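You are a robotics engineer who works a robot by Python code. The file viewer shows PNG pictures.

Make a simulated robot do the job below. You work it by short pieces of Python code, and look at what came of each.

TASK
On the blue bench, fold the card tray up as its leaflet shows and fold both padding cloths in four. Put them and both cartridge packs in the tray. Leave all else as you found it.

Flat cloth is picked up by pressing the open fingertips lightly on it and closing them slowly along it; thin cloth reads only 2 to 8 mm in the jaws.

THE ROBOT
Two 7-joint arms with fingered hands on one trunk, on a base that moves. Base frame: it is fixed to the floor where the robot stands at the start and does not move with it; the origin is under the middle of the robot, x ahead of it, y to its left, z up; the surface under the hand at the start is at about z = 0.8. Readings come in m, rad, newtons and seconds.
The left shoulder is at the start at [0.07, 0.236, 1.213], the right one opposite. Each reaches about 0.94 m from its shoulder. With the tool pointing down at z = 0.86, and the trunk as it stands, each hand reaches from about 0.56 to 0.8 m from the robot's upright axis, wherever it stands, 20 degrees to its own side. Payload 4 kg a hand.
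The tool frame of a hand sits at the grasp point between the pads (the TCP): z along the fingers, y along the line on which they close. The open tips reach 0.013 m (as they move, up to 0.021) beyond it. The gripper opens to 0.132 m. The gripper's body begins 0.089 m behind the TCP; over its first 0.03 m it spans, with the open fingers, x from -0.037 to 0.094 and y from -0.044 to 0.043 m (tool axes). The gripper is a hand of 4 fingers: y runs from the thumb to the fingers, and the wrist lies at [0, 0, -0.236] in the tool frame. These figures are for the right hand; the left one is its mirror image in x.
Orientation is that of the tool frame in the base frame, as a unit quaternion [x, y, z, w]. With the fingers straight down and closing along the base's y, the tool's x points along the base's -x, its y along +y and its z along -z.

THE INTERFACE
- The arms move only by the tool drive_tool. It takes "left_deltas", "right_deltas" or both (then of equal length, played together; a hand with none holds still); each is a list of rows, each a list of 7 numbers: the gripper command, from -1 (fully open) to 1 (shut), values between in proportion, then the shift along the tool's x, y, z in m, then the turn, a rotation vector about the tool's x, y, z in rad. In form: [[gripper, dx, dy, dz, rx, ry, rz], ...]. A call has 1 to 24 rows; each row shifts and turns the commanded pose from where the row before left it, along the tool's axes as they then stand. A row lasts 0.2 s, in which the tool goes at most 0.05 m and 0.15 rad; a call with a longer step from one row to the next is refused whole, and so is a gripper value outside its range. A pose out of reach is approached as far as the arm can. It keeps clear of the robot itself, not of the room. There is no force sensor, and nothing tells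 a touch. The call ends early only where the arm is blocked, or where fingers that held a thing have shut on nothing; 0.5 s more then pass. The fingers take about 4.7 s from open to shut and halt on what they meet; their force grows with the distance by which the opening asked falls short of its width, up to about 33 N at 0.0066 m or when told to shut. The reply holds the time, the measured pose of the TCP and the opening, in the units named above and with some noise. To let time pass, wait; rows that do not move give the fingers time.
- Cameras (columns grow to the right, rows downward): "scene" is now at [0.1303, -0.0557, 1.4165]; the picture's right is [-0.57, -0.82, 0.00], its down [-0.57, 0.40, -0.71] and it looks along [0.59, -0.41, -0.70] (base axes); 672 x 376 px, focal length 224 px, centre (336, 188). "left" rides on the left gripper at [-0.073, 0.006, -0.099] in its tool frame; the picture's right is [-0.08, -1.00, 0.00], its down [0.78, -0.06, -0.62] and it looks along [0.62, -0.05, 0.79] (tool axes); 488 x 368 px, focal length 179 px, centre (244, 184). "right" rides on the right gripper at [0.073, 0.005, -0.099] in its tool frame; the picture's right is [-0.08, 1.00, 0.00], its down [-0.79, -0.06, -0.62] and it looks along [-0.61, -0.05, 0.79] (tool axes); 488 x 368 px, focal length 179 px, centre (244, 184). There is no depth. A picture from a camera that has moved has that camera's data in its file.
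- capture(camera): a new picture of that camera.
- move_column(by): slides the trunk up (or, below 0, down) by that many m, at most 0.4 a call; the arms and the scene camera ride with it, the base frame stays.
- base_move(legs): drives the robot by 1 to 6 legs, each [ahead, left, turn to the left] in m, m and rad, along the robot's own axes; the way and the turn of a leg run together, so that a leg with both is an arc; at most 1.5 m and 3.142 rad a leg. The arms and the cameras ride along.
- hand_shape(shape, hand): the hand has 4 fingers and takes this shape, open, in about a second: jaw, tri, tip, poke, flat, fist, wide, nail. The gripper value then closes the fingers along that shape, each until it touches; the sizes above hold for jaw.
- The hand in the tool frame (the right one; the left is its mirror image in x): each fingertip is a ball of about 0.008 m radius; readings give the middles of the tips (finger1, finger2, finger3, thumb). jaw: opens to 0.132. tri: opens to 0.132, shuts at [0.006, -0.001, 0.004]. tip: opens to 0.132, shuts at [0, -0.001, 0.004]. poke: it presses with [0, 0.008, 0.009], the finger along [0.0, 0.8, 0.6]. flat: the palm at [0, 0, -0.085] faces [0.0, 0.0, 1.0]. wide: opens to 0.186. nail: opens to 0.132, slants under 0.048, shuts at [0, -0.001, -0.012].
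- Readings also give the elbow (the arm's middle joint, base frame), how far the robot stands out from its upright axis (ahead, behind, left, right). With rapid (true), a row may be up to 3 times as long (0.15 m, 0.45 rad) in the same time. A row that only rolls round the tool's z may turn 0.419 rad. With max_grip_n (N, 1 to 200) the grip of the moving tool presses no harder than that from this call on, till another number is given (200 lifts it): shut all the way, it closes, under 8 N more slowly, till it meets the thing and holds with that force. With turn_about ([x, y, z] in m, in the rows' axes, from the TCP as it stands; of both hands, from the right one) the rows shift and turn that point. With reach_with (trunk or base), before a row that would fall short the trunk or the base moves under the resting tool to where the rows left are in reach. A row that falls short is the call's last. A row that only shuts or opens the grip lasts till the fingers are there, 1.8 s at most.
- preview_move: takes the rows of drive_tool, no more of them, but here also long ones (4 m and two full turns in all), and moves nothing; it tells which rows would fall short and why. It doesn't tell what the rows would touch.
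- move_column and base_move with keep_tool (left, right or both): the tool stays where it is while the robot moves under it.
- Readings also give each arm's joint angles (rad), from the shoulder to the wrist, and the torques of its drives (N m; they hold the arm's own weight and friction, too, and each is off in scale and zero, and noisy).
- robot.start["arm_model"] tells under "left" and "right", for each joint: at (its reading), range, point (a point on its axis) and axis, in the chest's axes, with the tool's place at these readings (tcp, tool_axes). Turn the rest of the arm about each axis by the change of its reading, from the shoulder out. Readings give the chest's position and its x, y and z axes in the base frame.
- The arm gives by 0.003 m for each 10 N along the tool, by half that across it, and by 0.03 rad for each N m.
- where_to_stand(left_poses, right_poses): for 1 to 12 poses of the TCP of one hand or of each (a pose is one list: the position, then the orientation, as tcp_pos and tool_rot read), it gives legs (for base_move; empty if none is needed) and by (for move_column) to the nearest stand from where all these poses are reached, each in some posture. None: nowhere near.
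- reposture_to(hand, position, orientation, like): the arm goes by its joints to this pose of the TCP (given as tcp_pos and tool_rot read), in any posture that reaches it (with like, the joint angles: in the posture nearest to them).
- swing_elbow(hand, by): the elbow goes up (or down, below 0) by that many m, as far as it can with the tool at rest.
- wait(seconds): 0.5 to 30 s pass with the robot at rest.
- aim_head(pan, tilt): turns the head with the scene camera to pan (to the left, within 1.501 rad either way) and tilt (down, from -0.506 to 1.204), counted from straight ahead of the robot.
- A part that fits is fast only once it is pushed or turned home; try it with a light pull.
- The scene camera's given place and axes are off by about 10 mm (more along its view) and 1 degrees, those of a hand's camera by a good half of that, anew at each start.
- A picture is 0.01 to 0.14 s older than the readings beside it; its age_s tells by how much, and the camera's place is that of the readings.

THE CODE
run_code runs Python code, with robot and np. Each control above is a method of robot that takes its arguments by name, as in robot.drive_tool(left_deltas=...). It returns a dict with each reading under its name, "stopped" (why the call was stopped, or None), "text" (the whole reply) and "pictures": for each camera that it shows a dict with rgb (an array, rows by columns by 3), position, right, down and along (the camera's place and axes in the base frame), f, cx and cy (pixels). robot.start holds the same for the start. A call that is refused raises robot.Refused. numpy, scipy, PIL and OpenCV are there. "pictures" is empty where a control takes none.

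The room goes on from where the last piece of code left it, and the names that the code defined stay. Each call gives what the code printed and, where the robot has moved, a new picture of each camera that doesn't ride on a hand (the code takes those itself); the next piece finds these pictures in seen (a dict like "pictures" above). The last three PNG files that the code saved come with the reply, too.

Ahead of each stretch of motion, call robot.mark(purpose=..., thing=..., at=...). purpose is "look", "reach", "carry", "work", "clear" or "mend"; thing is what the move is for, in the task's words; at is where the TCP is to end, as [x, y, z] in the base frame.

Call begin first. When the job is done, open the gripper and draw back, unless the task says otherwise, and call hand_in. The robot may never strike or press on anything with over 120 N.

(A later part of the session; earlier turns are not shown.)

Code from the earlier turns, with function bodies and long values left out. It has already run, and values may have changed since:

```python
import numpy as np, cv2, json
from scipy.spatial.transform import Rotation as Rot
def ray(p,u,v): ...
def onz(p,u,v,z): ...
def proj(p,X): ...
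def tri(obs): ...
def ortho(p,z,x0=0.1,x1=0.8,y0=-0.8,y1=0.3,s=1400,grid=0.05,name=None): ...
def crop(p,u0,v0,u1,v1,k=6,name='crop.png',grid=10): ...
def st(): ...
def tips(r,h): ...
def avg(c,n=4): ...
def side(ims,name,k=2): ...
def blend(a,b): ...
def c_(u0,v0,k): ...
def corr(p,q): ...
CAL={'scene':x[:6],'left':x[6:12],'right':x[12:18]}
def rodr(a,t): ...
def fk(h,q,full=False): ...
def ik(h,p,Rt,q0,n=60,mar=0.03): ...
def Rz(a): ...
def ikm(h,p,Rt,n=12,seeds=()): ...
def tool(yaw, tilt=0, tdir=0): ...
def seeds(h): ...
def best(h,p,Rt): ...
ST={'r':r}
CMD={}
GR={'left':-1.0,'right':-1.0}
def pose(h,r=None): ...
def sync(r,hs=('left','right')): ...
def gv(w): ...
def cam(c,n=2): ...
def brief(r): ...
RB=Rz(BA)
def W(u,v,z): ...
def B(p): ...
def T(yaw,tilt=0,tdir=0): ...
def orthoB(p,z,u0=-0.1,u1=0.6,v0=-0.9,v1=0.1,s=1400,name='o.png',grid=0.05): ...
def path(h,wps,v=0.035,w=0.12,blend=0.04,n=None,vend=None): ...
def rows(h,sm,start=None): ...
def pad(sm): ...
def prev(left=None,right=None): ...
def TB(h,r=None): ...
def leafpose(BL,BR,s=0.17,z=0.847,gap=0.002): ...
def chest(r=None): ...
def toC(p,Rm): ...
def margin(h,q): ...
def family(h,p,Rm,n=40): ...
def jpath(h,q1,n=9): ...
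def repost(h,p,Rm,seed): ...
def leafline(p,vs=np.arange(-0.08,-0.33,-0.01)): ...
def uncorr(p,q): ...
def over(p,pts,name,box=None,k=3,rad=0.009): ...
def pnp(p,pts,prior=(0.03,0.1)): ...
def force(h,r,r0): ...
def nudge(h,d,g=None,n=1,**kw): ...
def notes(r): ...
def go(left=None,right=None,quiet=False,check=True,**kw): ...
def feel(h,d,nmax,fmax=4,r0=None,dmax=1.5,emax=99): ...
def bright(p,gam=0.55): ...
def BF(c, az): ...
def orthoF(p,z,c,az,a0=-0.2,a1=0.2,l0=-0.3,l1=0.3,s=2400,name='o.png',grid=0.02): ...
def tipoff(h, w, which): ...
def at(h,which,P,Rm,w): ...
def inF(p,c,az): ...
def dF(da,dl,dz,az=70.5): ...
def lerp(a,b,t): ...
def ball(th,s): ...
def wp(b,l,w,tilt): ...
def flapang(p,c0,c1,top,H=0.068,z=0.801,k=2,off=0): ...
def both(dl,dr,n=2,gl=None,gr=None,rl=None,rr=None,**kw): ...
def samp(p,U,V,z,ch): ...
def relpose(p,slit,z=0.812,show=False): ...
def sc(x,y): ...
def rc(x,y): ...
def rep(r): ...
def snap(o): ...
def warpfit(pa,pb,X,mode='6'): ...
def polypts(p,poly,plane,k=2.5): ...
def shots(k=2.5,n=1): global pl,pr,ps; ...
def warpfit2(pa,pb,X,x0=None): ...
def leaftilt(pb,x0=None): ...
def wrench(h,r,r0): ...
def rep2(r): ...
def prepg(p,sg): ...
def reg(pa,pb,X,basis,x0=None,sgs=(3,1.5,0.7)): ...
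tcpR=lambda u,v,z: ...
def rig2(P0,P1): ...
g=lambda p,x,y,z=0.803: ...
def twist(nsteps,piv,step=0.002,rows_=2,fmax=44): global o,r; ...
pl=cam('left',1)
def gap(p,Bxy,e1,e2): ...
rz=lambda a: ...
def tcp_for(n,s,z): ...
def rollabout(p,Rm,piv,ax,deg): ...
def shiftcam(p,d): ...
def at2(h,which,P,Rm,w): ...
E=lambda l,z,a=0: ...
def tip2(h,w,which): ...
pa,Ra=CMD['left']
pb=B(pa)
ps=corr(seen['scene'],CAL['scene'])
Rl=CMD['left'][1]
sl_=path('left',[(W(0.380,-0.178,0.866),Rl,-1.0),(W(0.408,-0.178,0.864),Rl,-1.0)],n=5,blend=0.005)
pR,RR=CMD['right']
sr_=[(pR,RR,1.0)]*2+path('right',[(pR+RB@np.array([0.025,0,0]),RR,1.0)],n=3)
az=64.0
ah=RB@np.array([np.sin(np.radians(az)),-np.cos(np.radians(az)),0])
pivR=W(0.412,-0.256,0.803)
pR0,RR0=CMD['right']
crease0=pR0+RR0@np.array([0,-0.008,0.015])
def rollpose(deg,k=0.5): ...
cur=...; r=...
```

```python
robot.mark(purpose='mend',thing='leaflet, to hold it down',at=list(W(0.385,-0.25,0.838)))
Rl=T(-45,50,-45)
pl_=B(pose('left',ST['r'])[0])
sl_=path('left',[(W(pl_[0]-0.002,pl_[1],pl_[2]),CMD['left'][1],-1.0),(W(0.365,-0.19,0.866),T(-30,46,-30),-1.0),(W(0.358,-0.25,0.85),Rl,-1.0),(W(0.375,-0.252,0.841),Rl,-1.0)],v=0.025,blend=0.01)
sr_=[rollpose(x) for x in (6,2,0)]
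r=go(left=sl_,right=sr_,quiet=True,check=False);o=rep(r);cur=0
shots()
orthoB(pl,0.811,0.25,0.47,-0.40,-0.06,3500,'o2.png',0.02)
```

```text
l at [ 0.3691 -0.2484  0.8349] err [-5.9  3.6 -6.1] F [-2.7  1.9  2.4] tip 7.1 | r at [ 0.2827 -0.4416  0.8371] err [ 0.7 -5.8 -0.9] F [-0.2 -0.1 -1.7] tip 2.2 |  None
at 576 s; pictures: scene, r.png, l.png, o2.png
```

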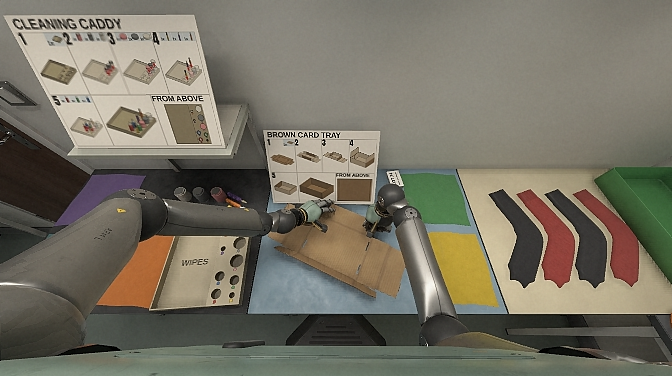

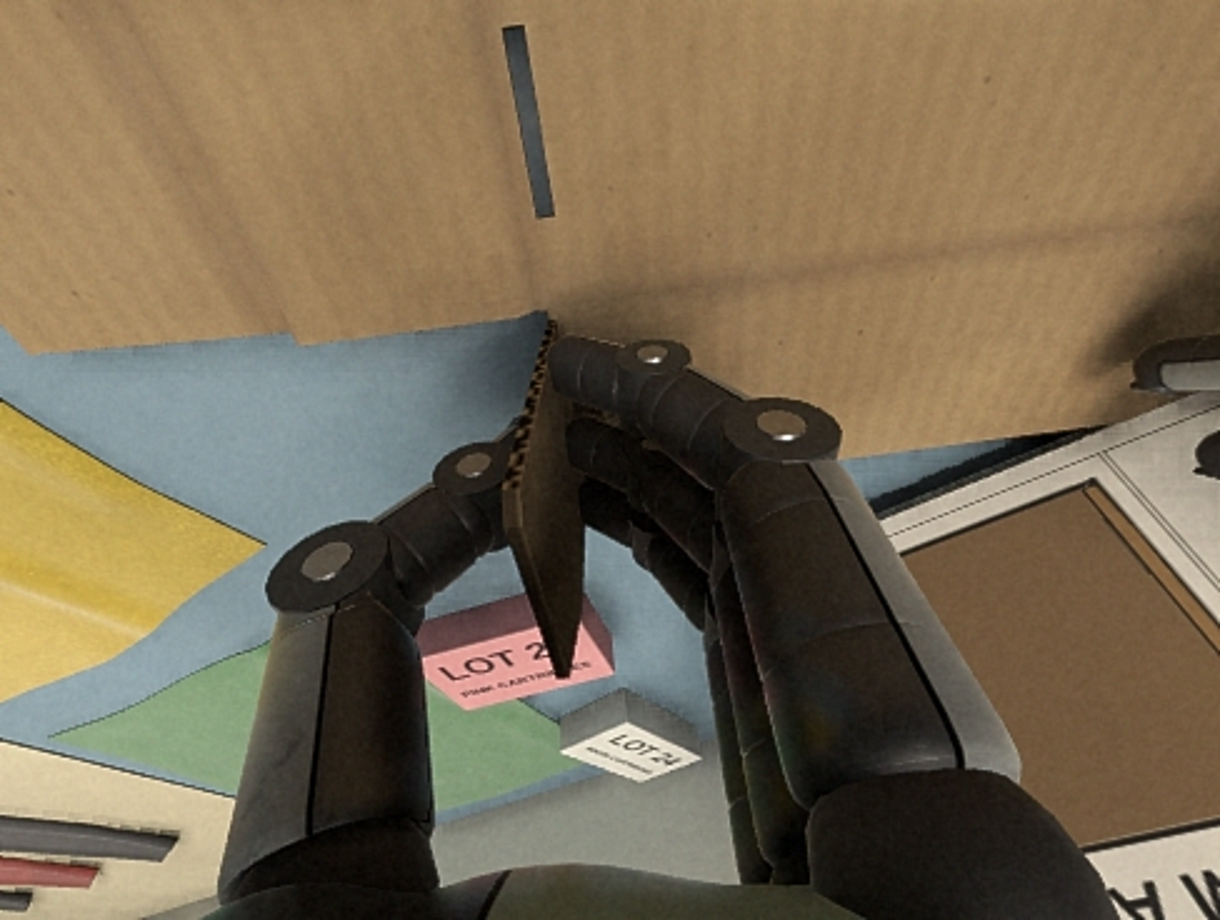

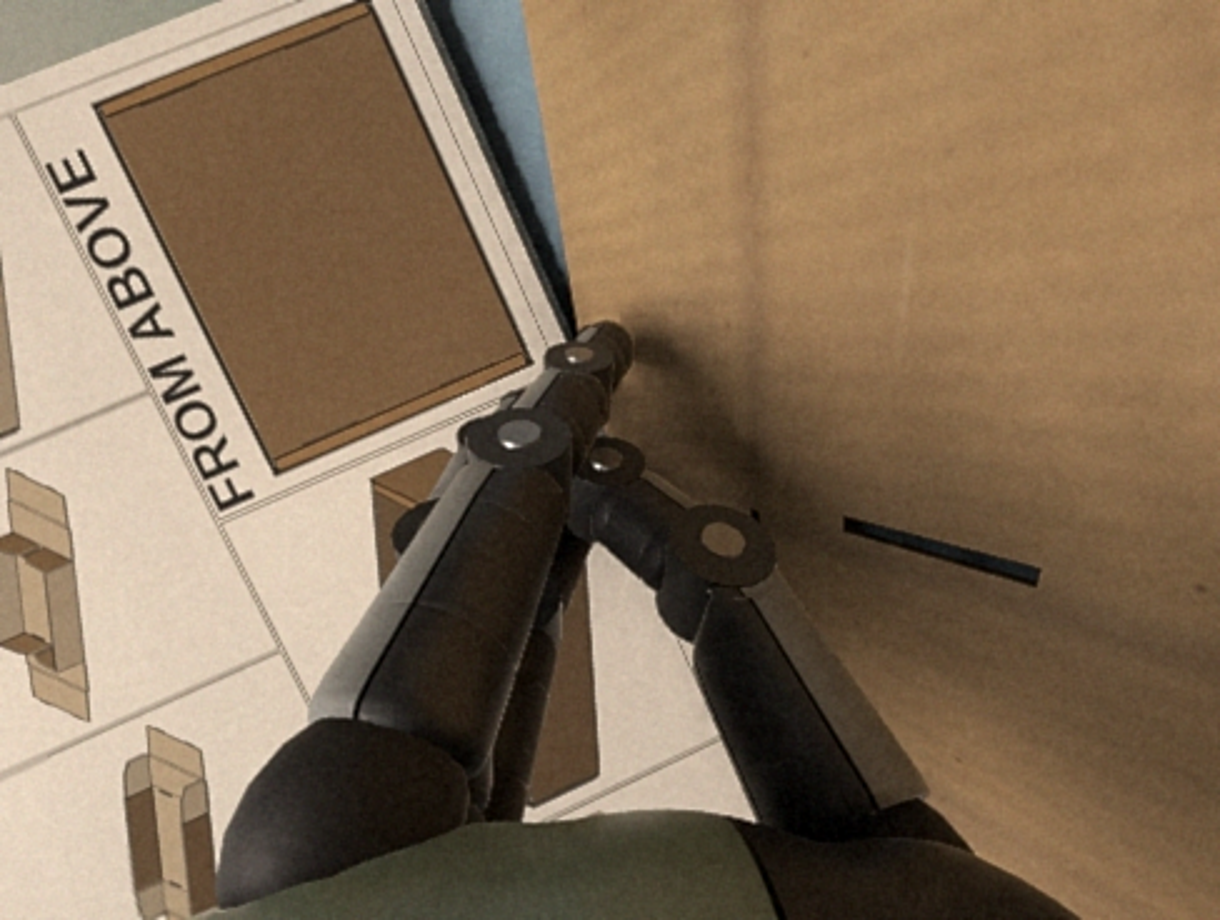

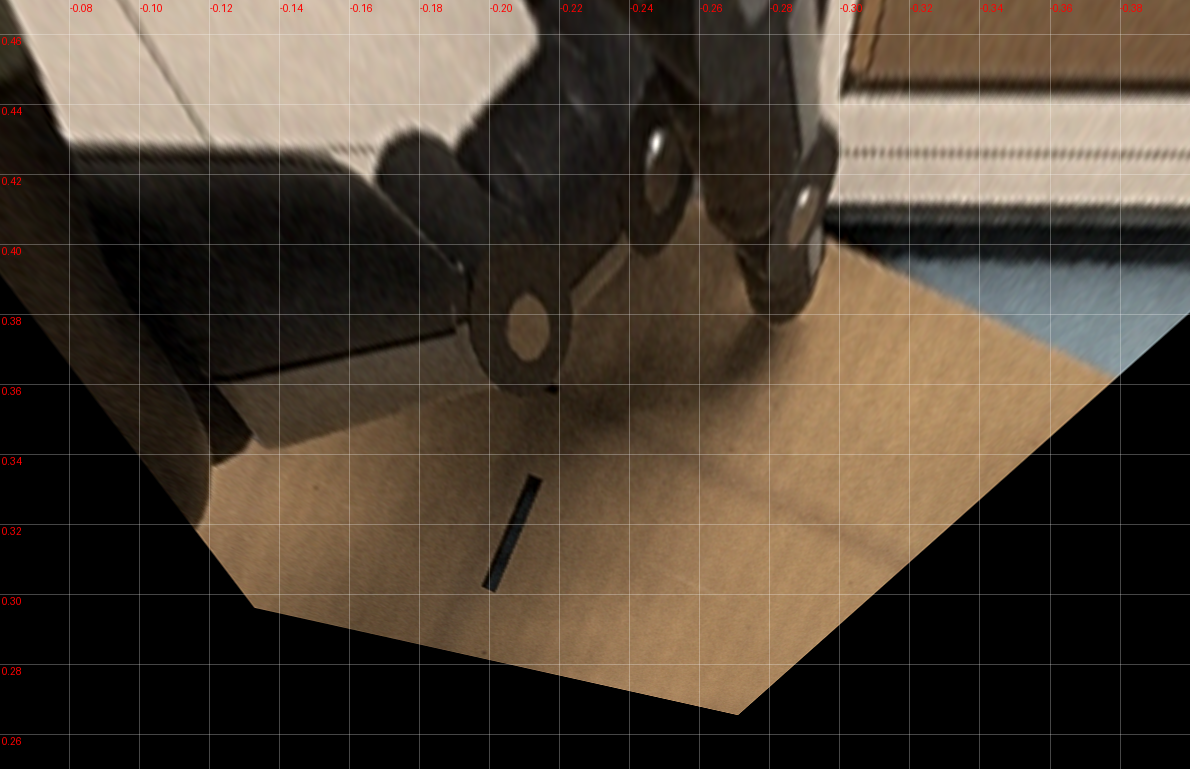

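```python
rl0=ST['r'];r00=ST['r']
robot.mark(purpose='mend',thing='card tray blank caught in the leaflet foot',at=list(W(0.28,-0.39,0.95)))
r=go(left=path('left',[(W(0.385,-0.239,0.857),Rl,-1.0),(W(0.401,-0.239,0.853),Rl,-1.0)],n=3,blend=0.003),quiet=True,check=False);o=rep(r)
for i in range(5):
    r=both([0.003,0,-0.005],None,n=1);o=rep(r)
    if np.linalg.norm(o['left'])>24:break
pivR=W(0.414,-0.260,0.803)
def rollpose(deg,sw=0,k=0.5):
    Q=Rot.from_rotvec(-ah*np.radians(deg)).as_matrix();Qh=Rot.from_rotvec(-ah*np.radians(deg*k)).as_matrix();S=Rot.from_rotvec([0,0,np.radians(sw)]).as_matrix()
    c=pivR+S@Q@(crease0-pivR);Rm=S@Qh@RR0;return c-Rm@np.array([0,-0.008,0.015]),Rm,1.0
sw=0
for s_ in (-3,-6,-8):
    r=go(right=[rollpose(0,s_)],quiet=True);sw=s_;o=rep(r)
    if np.linalg.norm(o['right'])>14 or np.linalg.norm(o['left'])>38:break
shots()
```

```text
l at [ 0.3874 -0.239   0.8485] err [-13.6   0.   -4.5] F [-12.1  -2.2   7. ] tip 6.0 | r at [ 0.2829 -0.4425  0.8369] err [ 0.8 -6.7 -1.1] F [ 5.7 -0.9 -4.4] tip 0.0 |  None
l at [ 0.3873 -0.2381  0.8461] err [-16.7   0.9  -1.9] F [-18.    0.4  13.2] tip 4.1 | r at [ 0.284  -0.4429  0.8354] err [ 2.  -7.1 -2.6] F [ 9.3 -2.6 -8.4] tip 0.0 |  None
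l at [ 0.3869 -0.2376  0.8437] err [-20.1   1.4   0.7] F [-23.4   0.9  18.9] tip 2.6 | r at [ 0.2843 -0.4434  0.8344] err [ 2.3 -7.6 -3.6] F [ 14.   -4.1 -12.2] tip 2.5 |  None
l at [ 0.3841 -0.2357  0.845 ] err [-22.9   3.3   2. ] F [-27.4   4.2  22.6] tip 3.9 | r at [ 0.276  -0.4366  0.8342] err [ 3.  -8.  -3.8] F [ 16.6  -6.  -13.7] tip 2.5 |  None
at 579 s; pictures: scene, r.png, l.png
```

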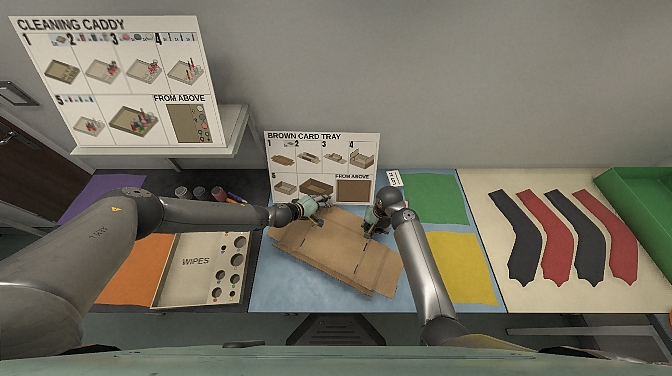

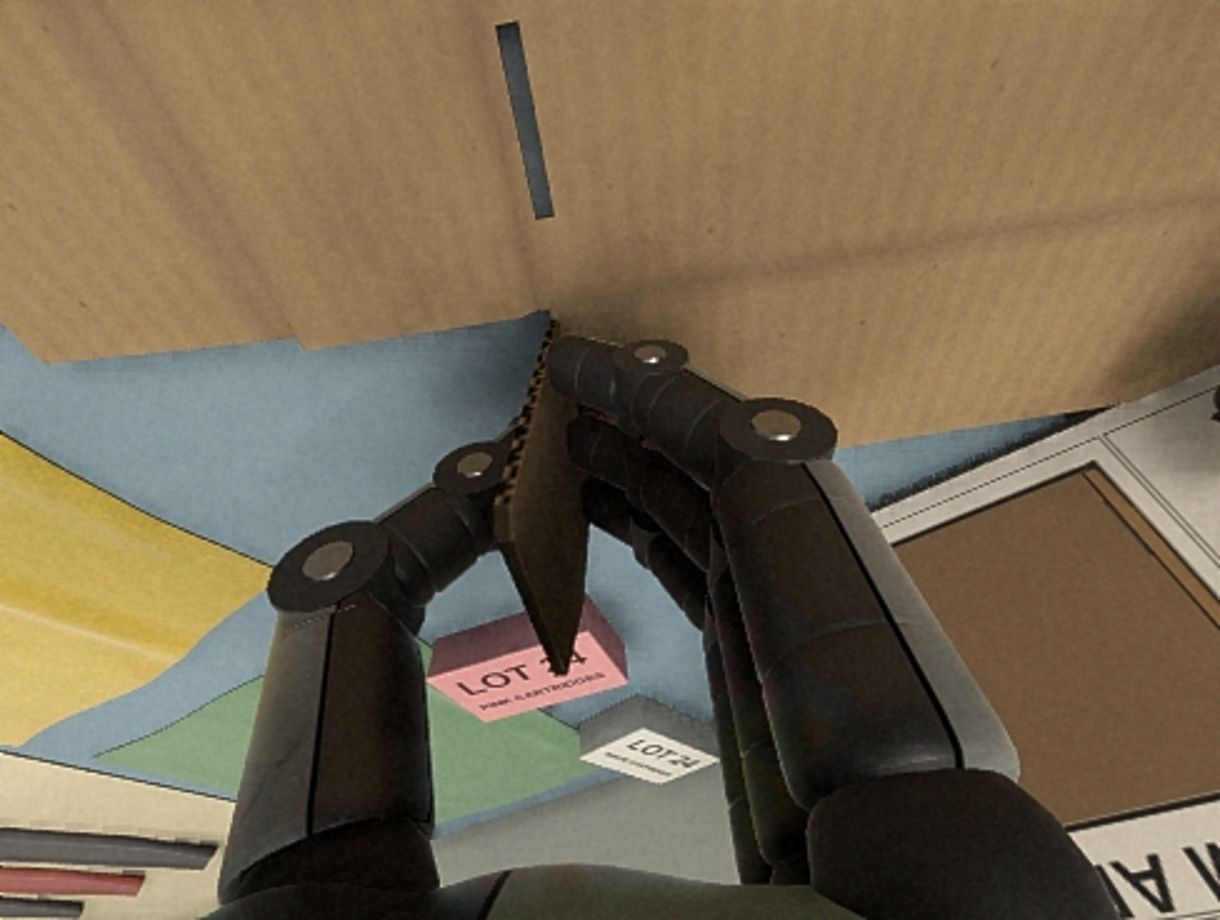

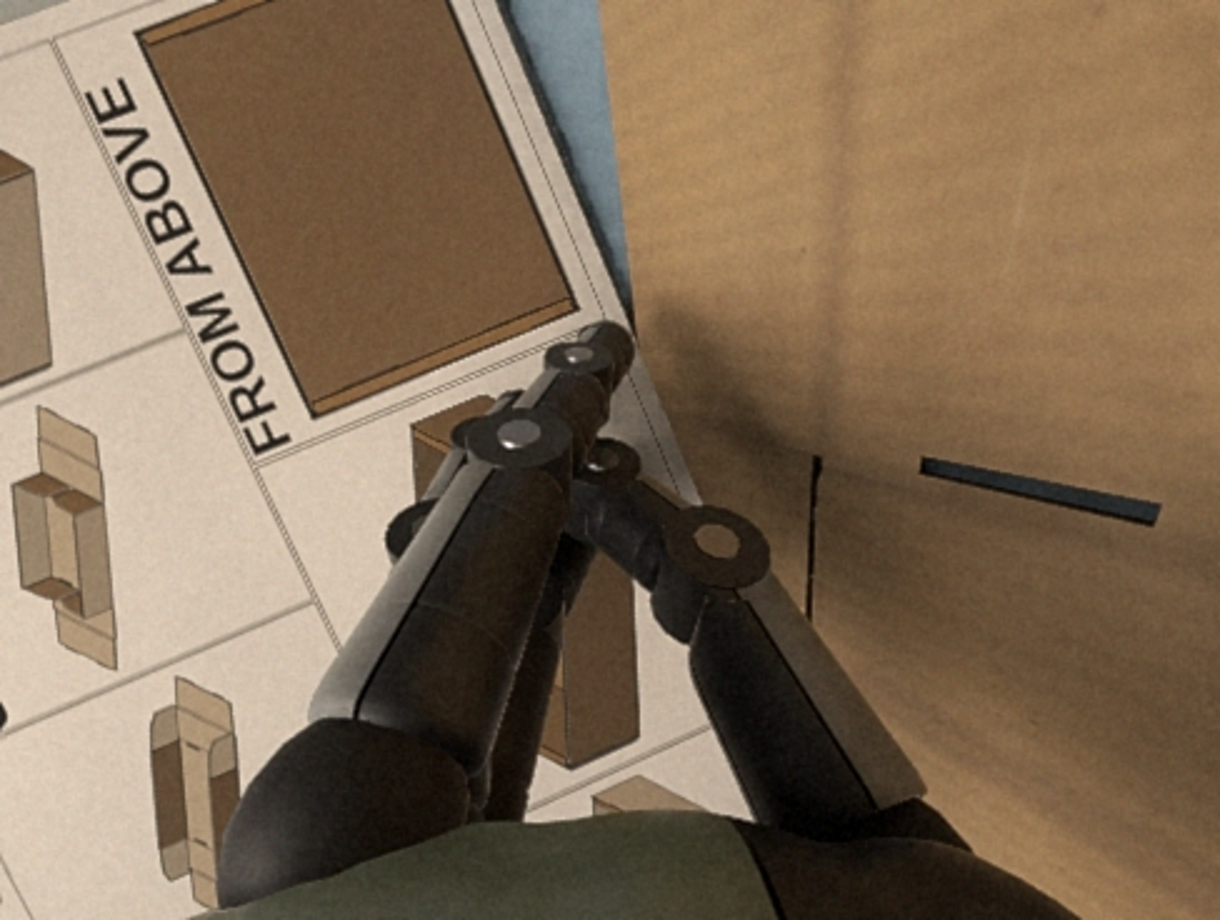

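```python
print(g(pl,817,458,0.811),g(pl,632,330,0.813),g(pl,667,418,0.811),g(pl,512,0,0.807))
r=both([-0.006,0,-0.007],None,n=1);o=rep(r)
for d in (4,8,12,16):
    r=go(right=[rollpose(d,sw)],quiet=True);cur=d;o=rep(r)
    eL=np.linalg.norm(pose('left',r)[0]-CMD['left'][0])
    if np.linalg.norm(o['right'])>32 or eL>0.028:break
shots()
```

```text
[ 0.355  -0.2156  0.811 ] [ 0.3997 -0.2739  0.813 ] [ 0.4038 -0.2415  0.811 ] [ 0.395  -0.3898  0.807 ]
l at [ 0.3808 -0.2346  0.838 ] err [-20.2   4.4   2. ] F [-26.5   6.1  22.8] tip 3.6 | r at [ 0.2759 -0.4362  0.8338] err [ 3.  -7.6 -4.2] F [ 16.   -6.2 -14.9] tip 2.5 |  None
l at [ 0.3767 -0.2361  0.836 ] err [-24.3   2.9   0. ] F [-28.8   3.2  20. ] tip 8.6 | r at [ 0.2776 -0.4356  0.8497] err [ 3.4 -9.1 -3.5] F [ 15.8  -7.9 -12. ] tip 2.4 |  None
l at [ 0.3799 -0.2382  0.8388] err [-21.1   0.8   2.8] F [-24.6   0.8  21.5] tip 10.5 | r at [ 0.2778 -0.4335  0.8634] err [  1.9 -10.   -4.9] F [ 13.7  -8.5 -15.8] tip 12.6 |  None
l at [ 0.3804 -0.2383  0.8403] err [-20.6   0.7   4.3] F [-25.9   2.1  26.3] tip 13.3 | r at [ 0.2785 -0.4302  0.8772] err [  0.4 -10.7  -5.9] F [ 12.4  -9.6 -16.6] tip 13.2 |  None
l at [ 0.3815 -0.2388  0.844 ] err [-19.5   0.2   8. ] F [-23.9   0.7  29.3] tip 12.7 | r at [ 0.2781 -0.4251  0.8905] err [ -2.7 -10.5  -7. ] F [  7.8  -9.3 -19.6] tip 13.2 |  None
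at 585 s; pictures: scene, r.png, l.png
```

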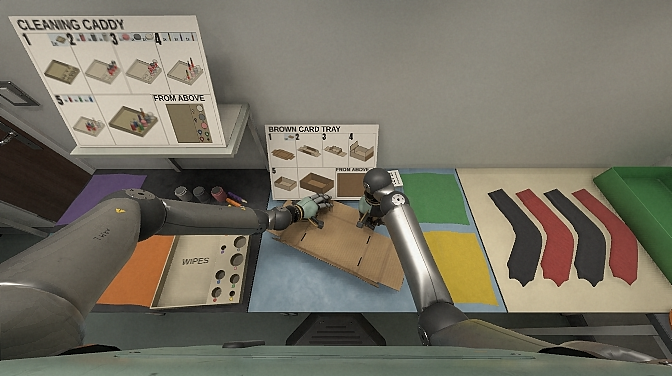

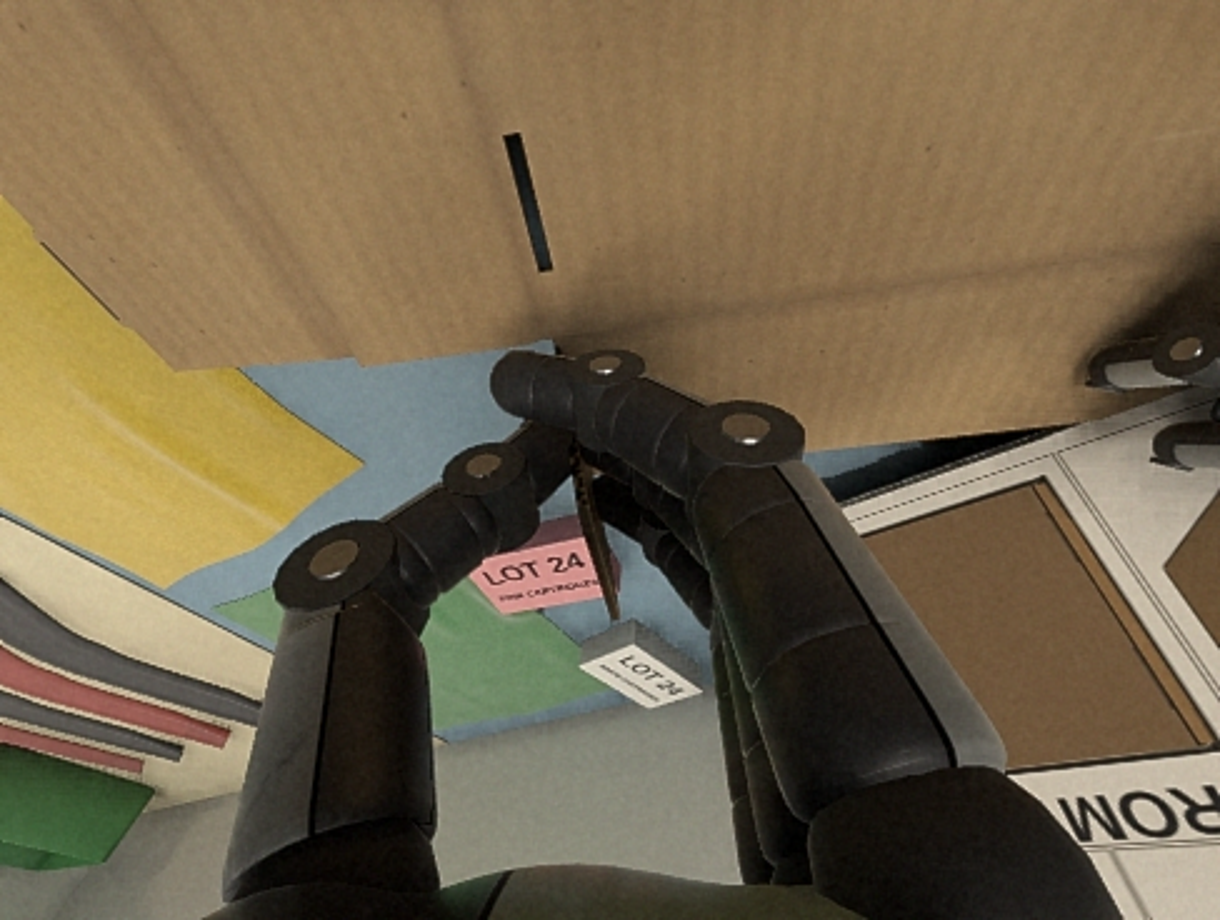

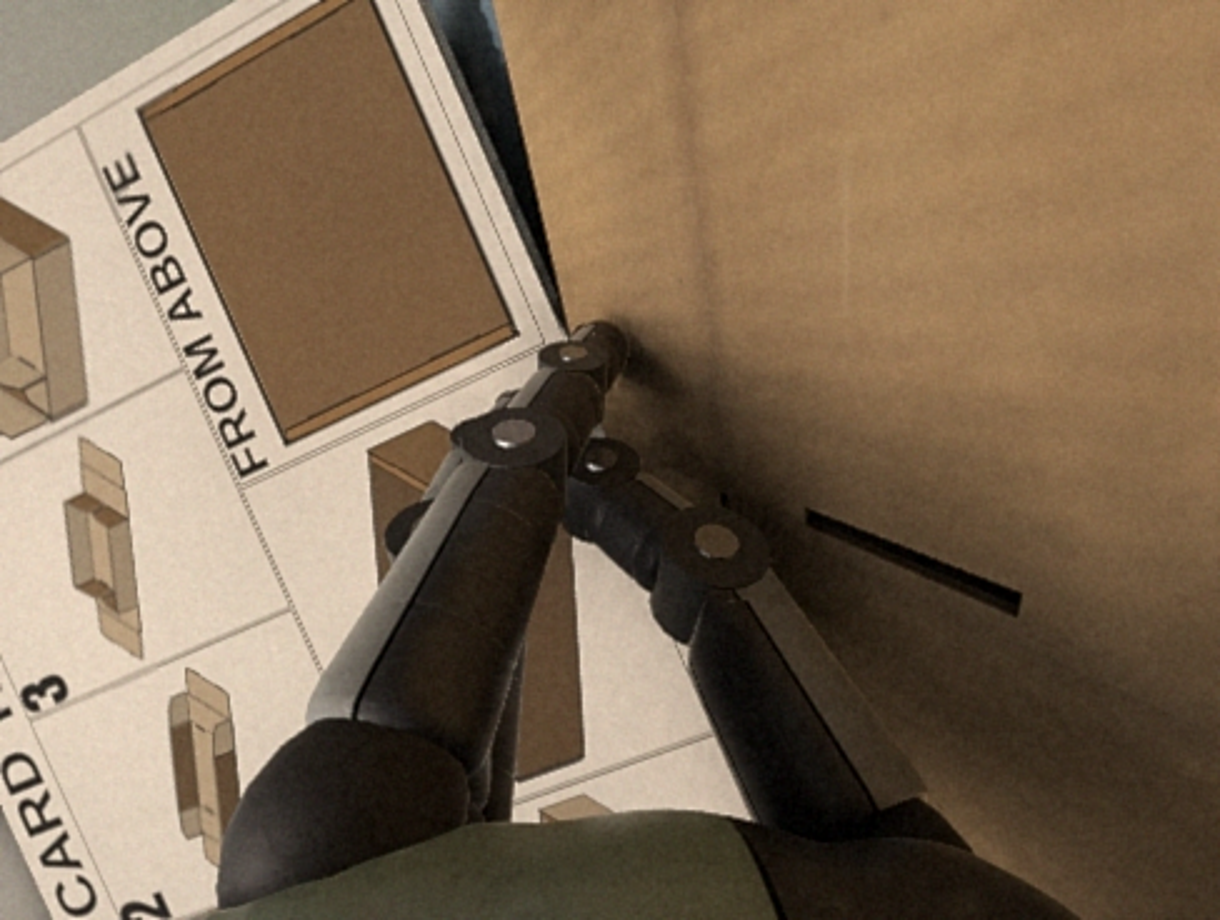

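```python
robot.mark(purpose='mend',thing='card tray blank caught in the leaflet foot',at=list(W(0.235,-0.435,0.845)))
pR=B(CMD['right'][0]);Rn=rollpose(0,sw)[1]
Rl=T(-28,35,-28)
pl_=B(pose('left',ST['r'])[0])
sr_=path('right',[(W(0.275,-0.431,0.848),Rn,1.0),(W(0.222,-0.428,0.846),Rot.from_rotvec([0,0,np.radians(-4)]).as_matrix()@Rn,1.0)],v=0.018,blend=0.01)
sl_=path('left',[(W(pl_[0]-0.008,pl_[1],pl_[2]+0.006),CMD['left'][1],-1.0),(W(0.32,-0.245,0.875),T(-35,42,-35),-1.0),(W(0.30,-0.27,0.865),Rl,-1.0)],v=0.022,blend=0.01)
r=go(left=sl_,right=sr_,quiet=True,check=False);o=rep(r)
shots()
orthoB(pl,0.811,0.18,0.44,-0.46,-0.12,3500,'o2.png',0.02)
```

```text
l at [ 0.2945 -0.2663  0.8596] err [-5.5  3.7 -5.4] F [ 3.9 -0.8 -3.8] tip 1.7 | r at [ 0.2239 -0.4321  0.8473] err [ 1.9 -4.1  1.3] F [ 1.3 -0.2 10.9] tip 13.2 |  None
at 587 s; pictures: scene, r.png, l.png, o2.png
```

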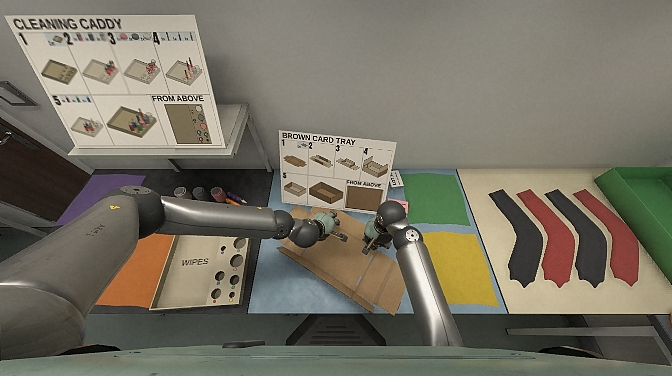

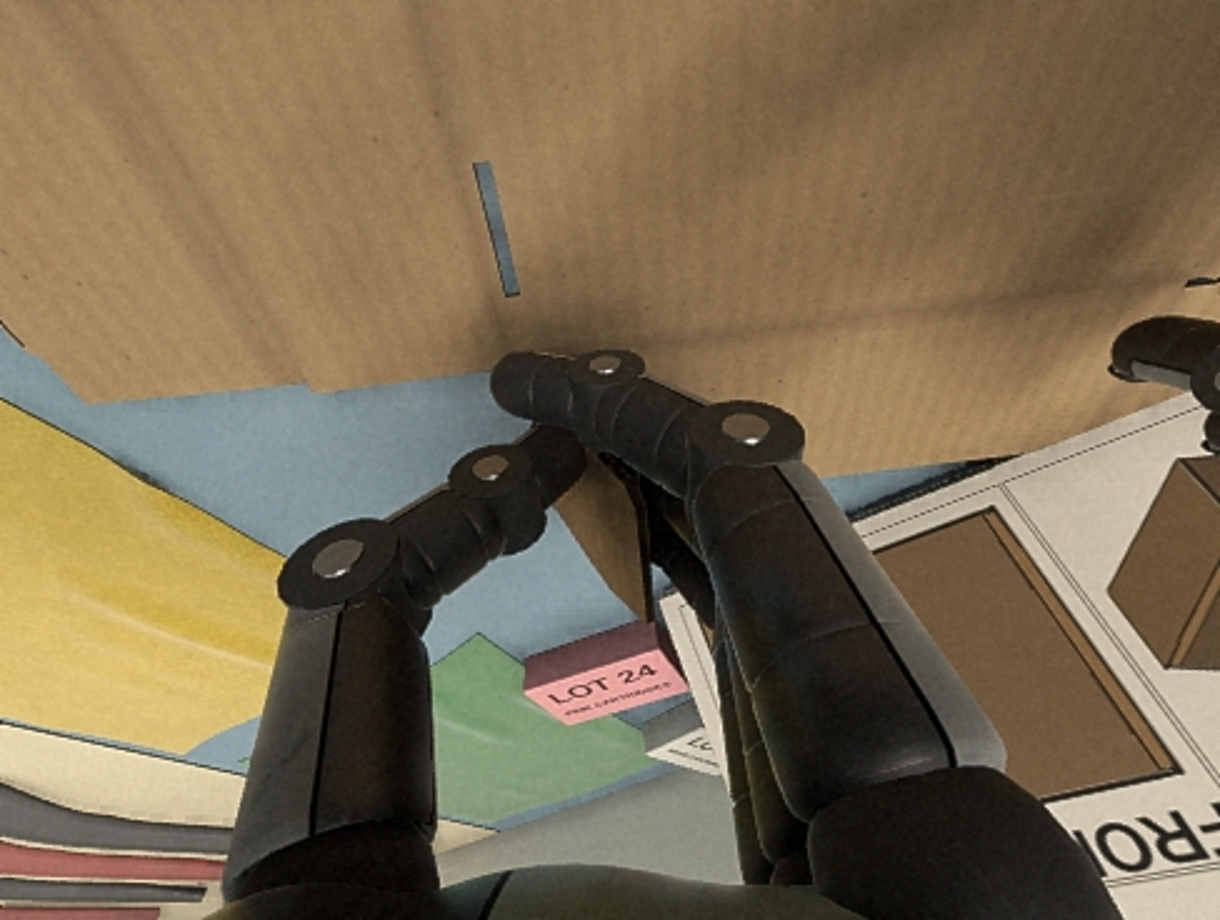

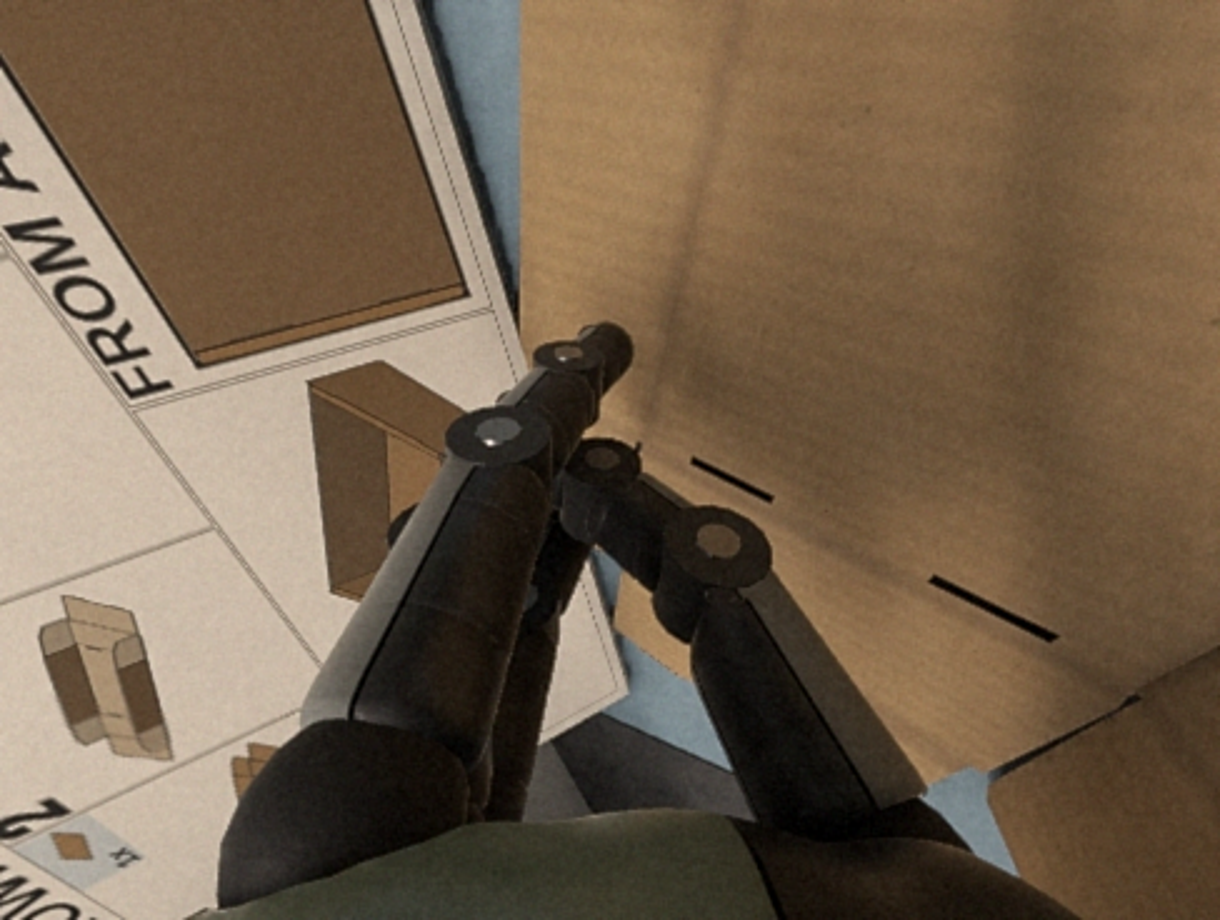

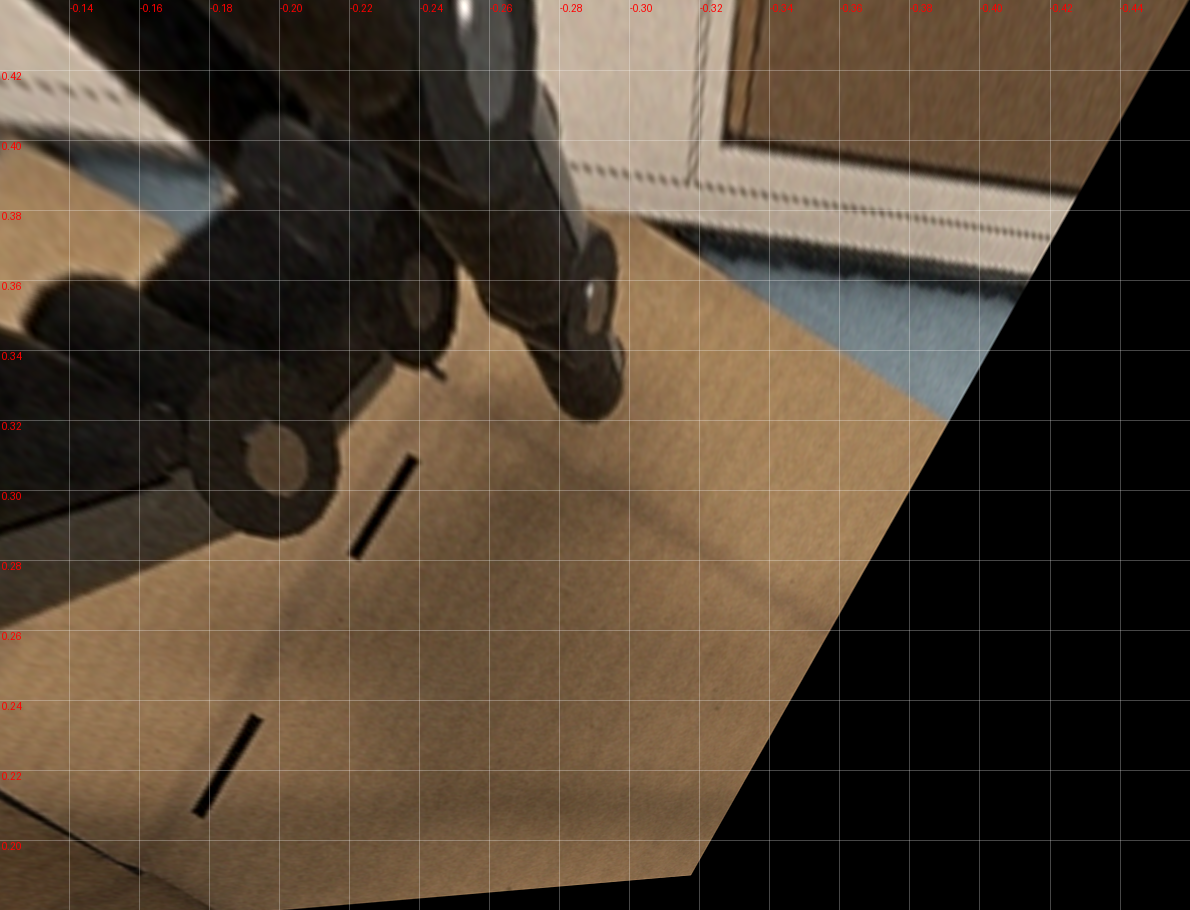

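```python
robot.mark(purpose='mend',thing='leaflet top edge; card tray blank pinned',at=list(W(0.51,-0.365,1.115)))
pR,RR=CMD['right'];pb=B(pR)
Rt=T(-8,10,-8)
sr_=path('right',[(pR,RR,gv(0.022)),(W(pb[0],pb[1]-0.012,0.945),RR,gv(0.04)),(W(0.36,-0.42,1.10),T(20,10,0),gv(0.05)),(W(0.508,-0.365,1.118),Rt,gv(0.05))],v=0.045,w=0.14,blend=0.03)
Rl=T(-33,35,-33)
sl_=[(CMD['left'][0],CMD['left'][1],-1.0)]*6+path('left',[(W(0.326,-0.336,0.85),Rl,-1.0),(W(0.328,-0.338,0.828),Rl,-1.0)],v=0.03,blend=0.01)
r=go(left=sl_,right=sr_,quiet=True);o=rep(r)
shots()
orthoB(pl,0.811,0.18,0.44,-0.46,-0.12,3500,'o2.png',0.02)
```

```text
Traceback (most recent call last):
  File "code146", line 7, in <module>
    r=go(left=sl_,right=sr_,quiet=True);o=rep(r)
  File "code30", line 9, in go
    raise RuntimeError('preview: '+pv['text'])
RuntimeError: preview: right hand would fall short: row 13 (row 13: joint 6 at its end (1 is at the shoulder); short by 0.026 m and 0.07 rad; another posture of the arm reaches the last pose; with reach_with the robot looks for a place from which the rows are in reach)
left fingertips at the last pose, as now bent (base frame): [[0.49, -0.201, 0.815], [0.521, -0.199, 0.828], [0.52, -0.167, 0.814], [0.508, -0.187, 0.84]]
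right fingertips at the last pose, as now bent (base frame): [[0.665, -0.216, 1.119], [0.674, -0.244, 1.112], [0.668, -0.266, 1.113], [0.661, -0.239, 1.116]]
at 587 s; pictures: scene
```

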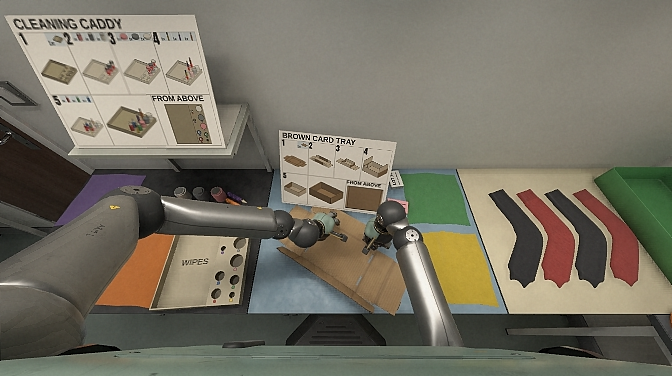

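```python
def pv(h,sm):
    n=len(sm);idx=np.unique(np.linspace(0,n-1,min(n,24)).round().astype(int))
    return robot.preview_move(**{h+'_deltas':rows(h,[sm[i] for i in idx])})['text'].split('\n')[0]
for t in (18,25,32):
    Rt=T(-8,t,-8)
    s_=path('right',[(W(pb[0],pb[1]-0.012,0.945),T(50,12,20),gv(0.04)),(W(0.36,-0.42,1.08),T(20,t+8,0),gv(0.05)),(W(0.508,-0.365,1.10),Rt,gv(0.05)),(W(0.515,-0.365,1.045),Rt,gv(0.05)),(W(0.33,-0.34,1.085),T(-8,t+15,-8),gv(0.05))],v=0.045,w=0.14,blend=0.03)
    print(t,pv('right',s_))
```

```text
18 every row is in reach
25 every row is in reach
32 every row is in reach
at 591 s; pictures: scene
```

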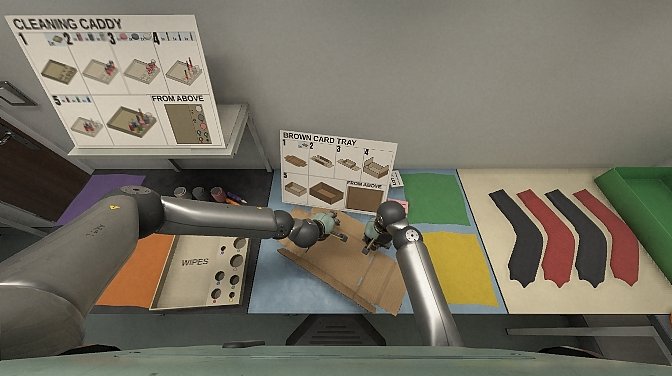

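```python
robot.mark(purpose='mend',thing='leaflet top edge; card tray blank pinned',at=list(W(0.505,-0.365,1.105)))
pR,RR=CMD['right'];pb=B(pR)
Rt=T(-8,18,-8)
sr_=path('right',[(pR,RR,gv(0.022)),(W(pb[0],pb[1]-0.012,0.945),T(50,12,20),gv(0.04)),(W(0.36,-0.42,1.085),T(20,26,0),gv(0.05)),(W(0.44,-0.39,1.11),T(2,21,-4),gv(0.05)),(W(0.503,-0.365,1.105),Rt,gv(0.05))],v=0.045,w=0.14,blend=0.03)
Rl=T(-33,35,-33)
sl_=[(CMD['left'][0],CMD['left'][1],-1.0)]*6+path('left',[(W(0.326,-0.336,0.85),Rl,-1.0),(W(0.328,-0.338,0.828),Rl,-1.0)],v=0.03,blend=0.01)
r=go(left=sl_,right=sr_,quiet=True,check=False);o=rep(r)
shots()
orthoB(pl,0.811,0.18,0.44,-0.46,-0.12,3500,'o2.png',0.02)
```

```text
l at [ 0.3224 -0.3339  0.8218] err [-5.6  4.1 -6.2] F [ 1.7  1.5 -0.1] tip 2.2 | r at [ 0.5047 -0.3734  1.1038] err [ 1.7 -8.4 -1.2] F [-0.9  1.  -8. ] tip 37.0 |  None
at 596 s; pictures: scene, r.png, l.png, o2.png
```

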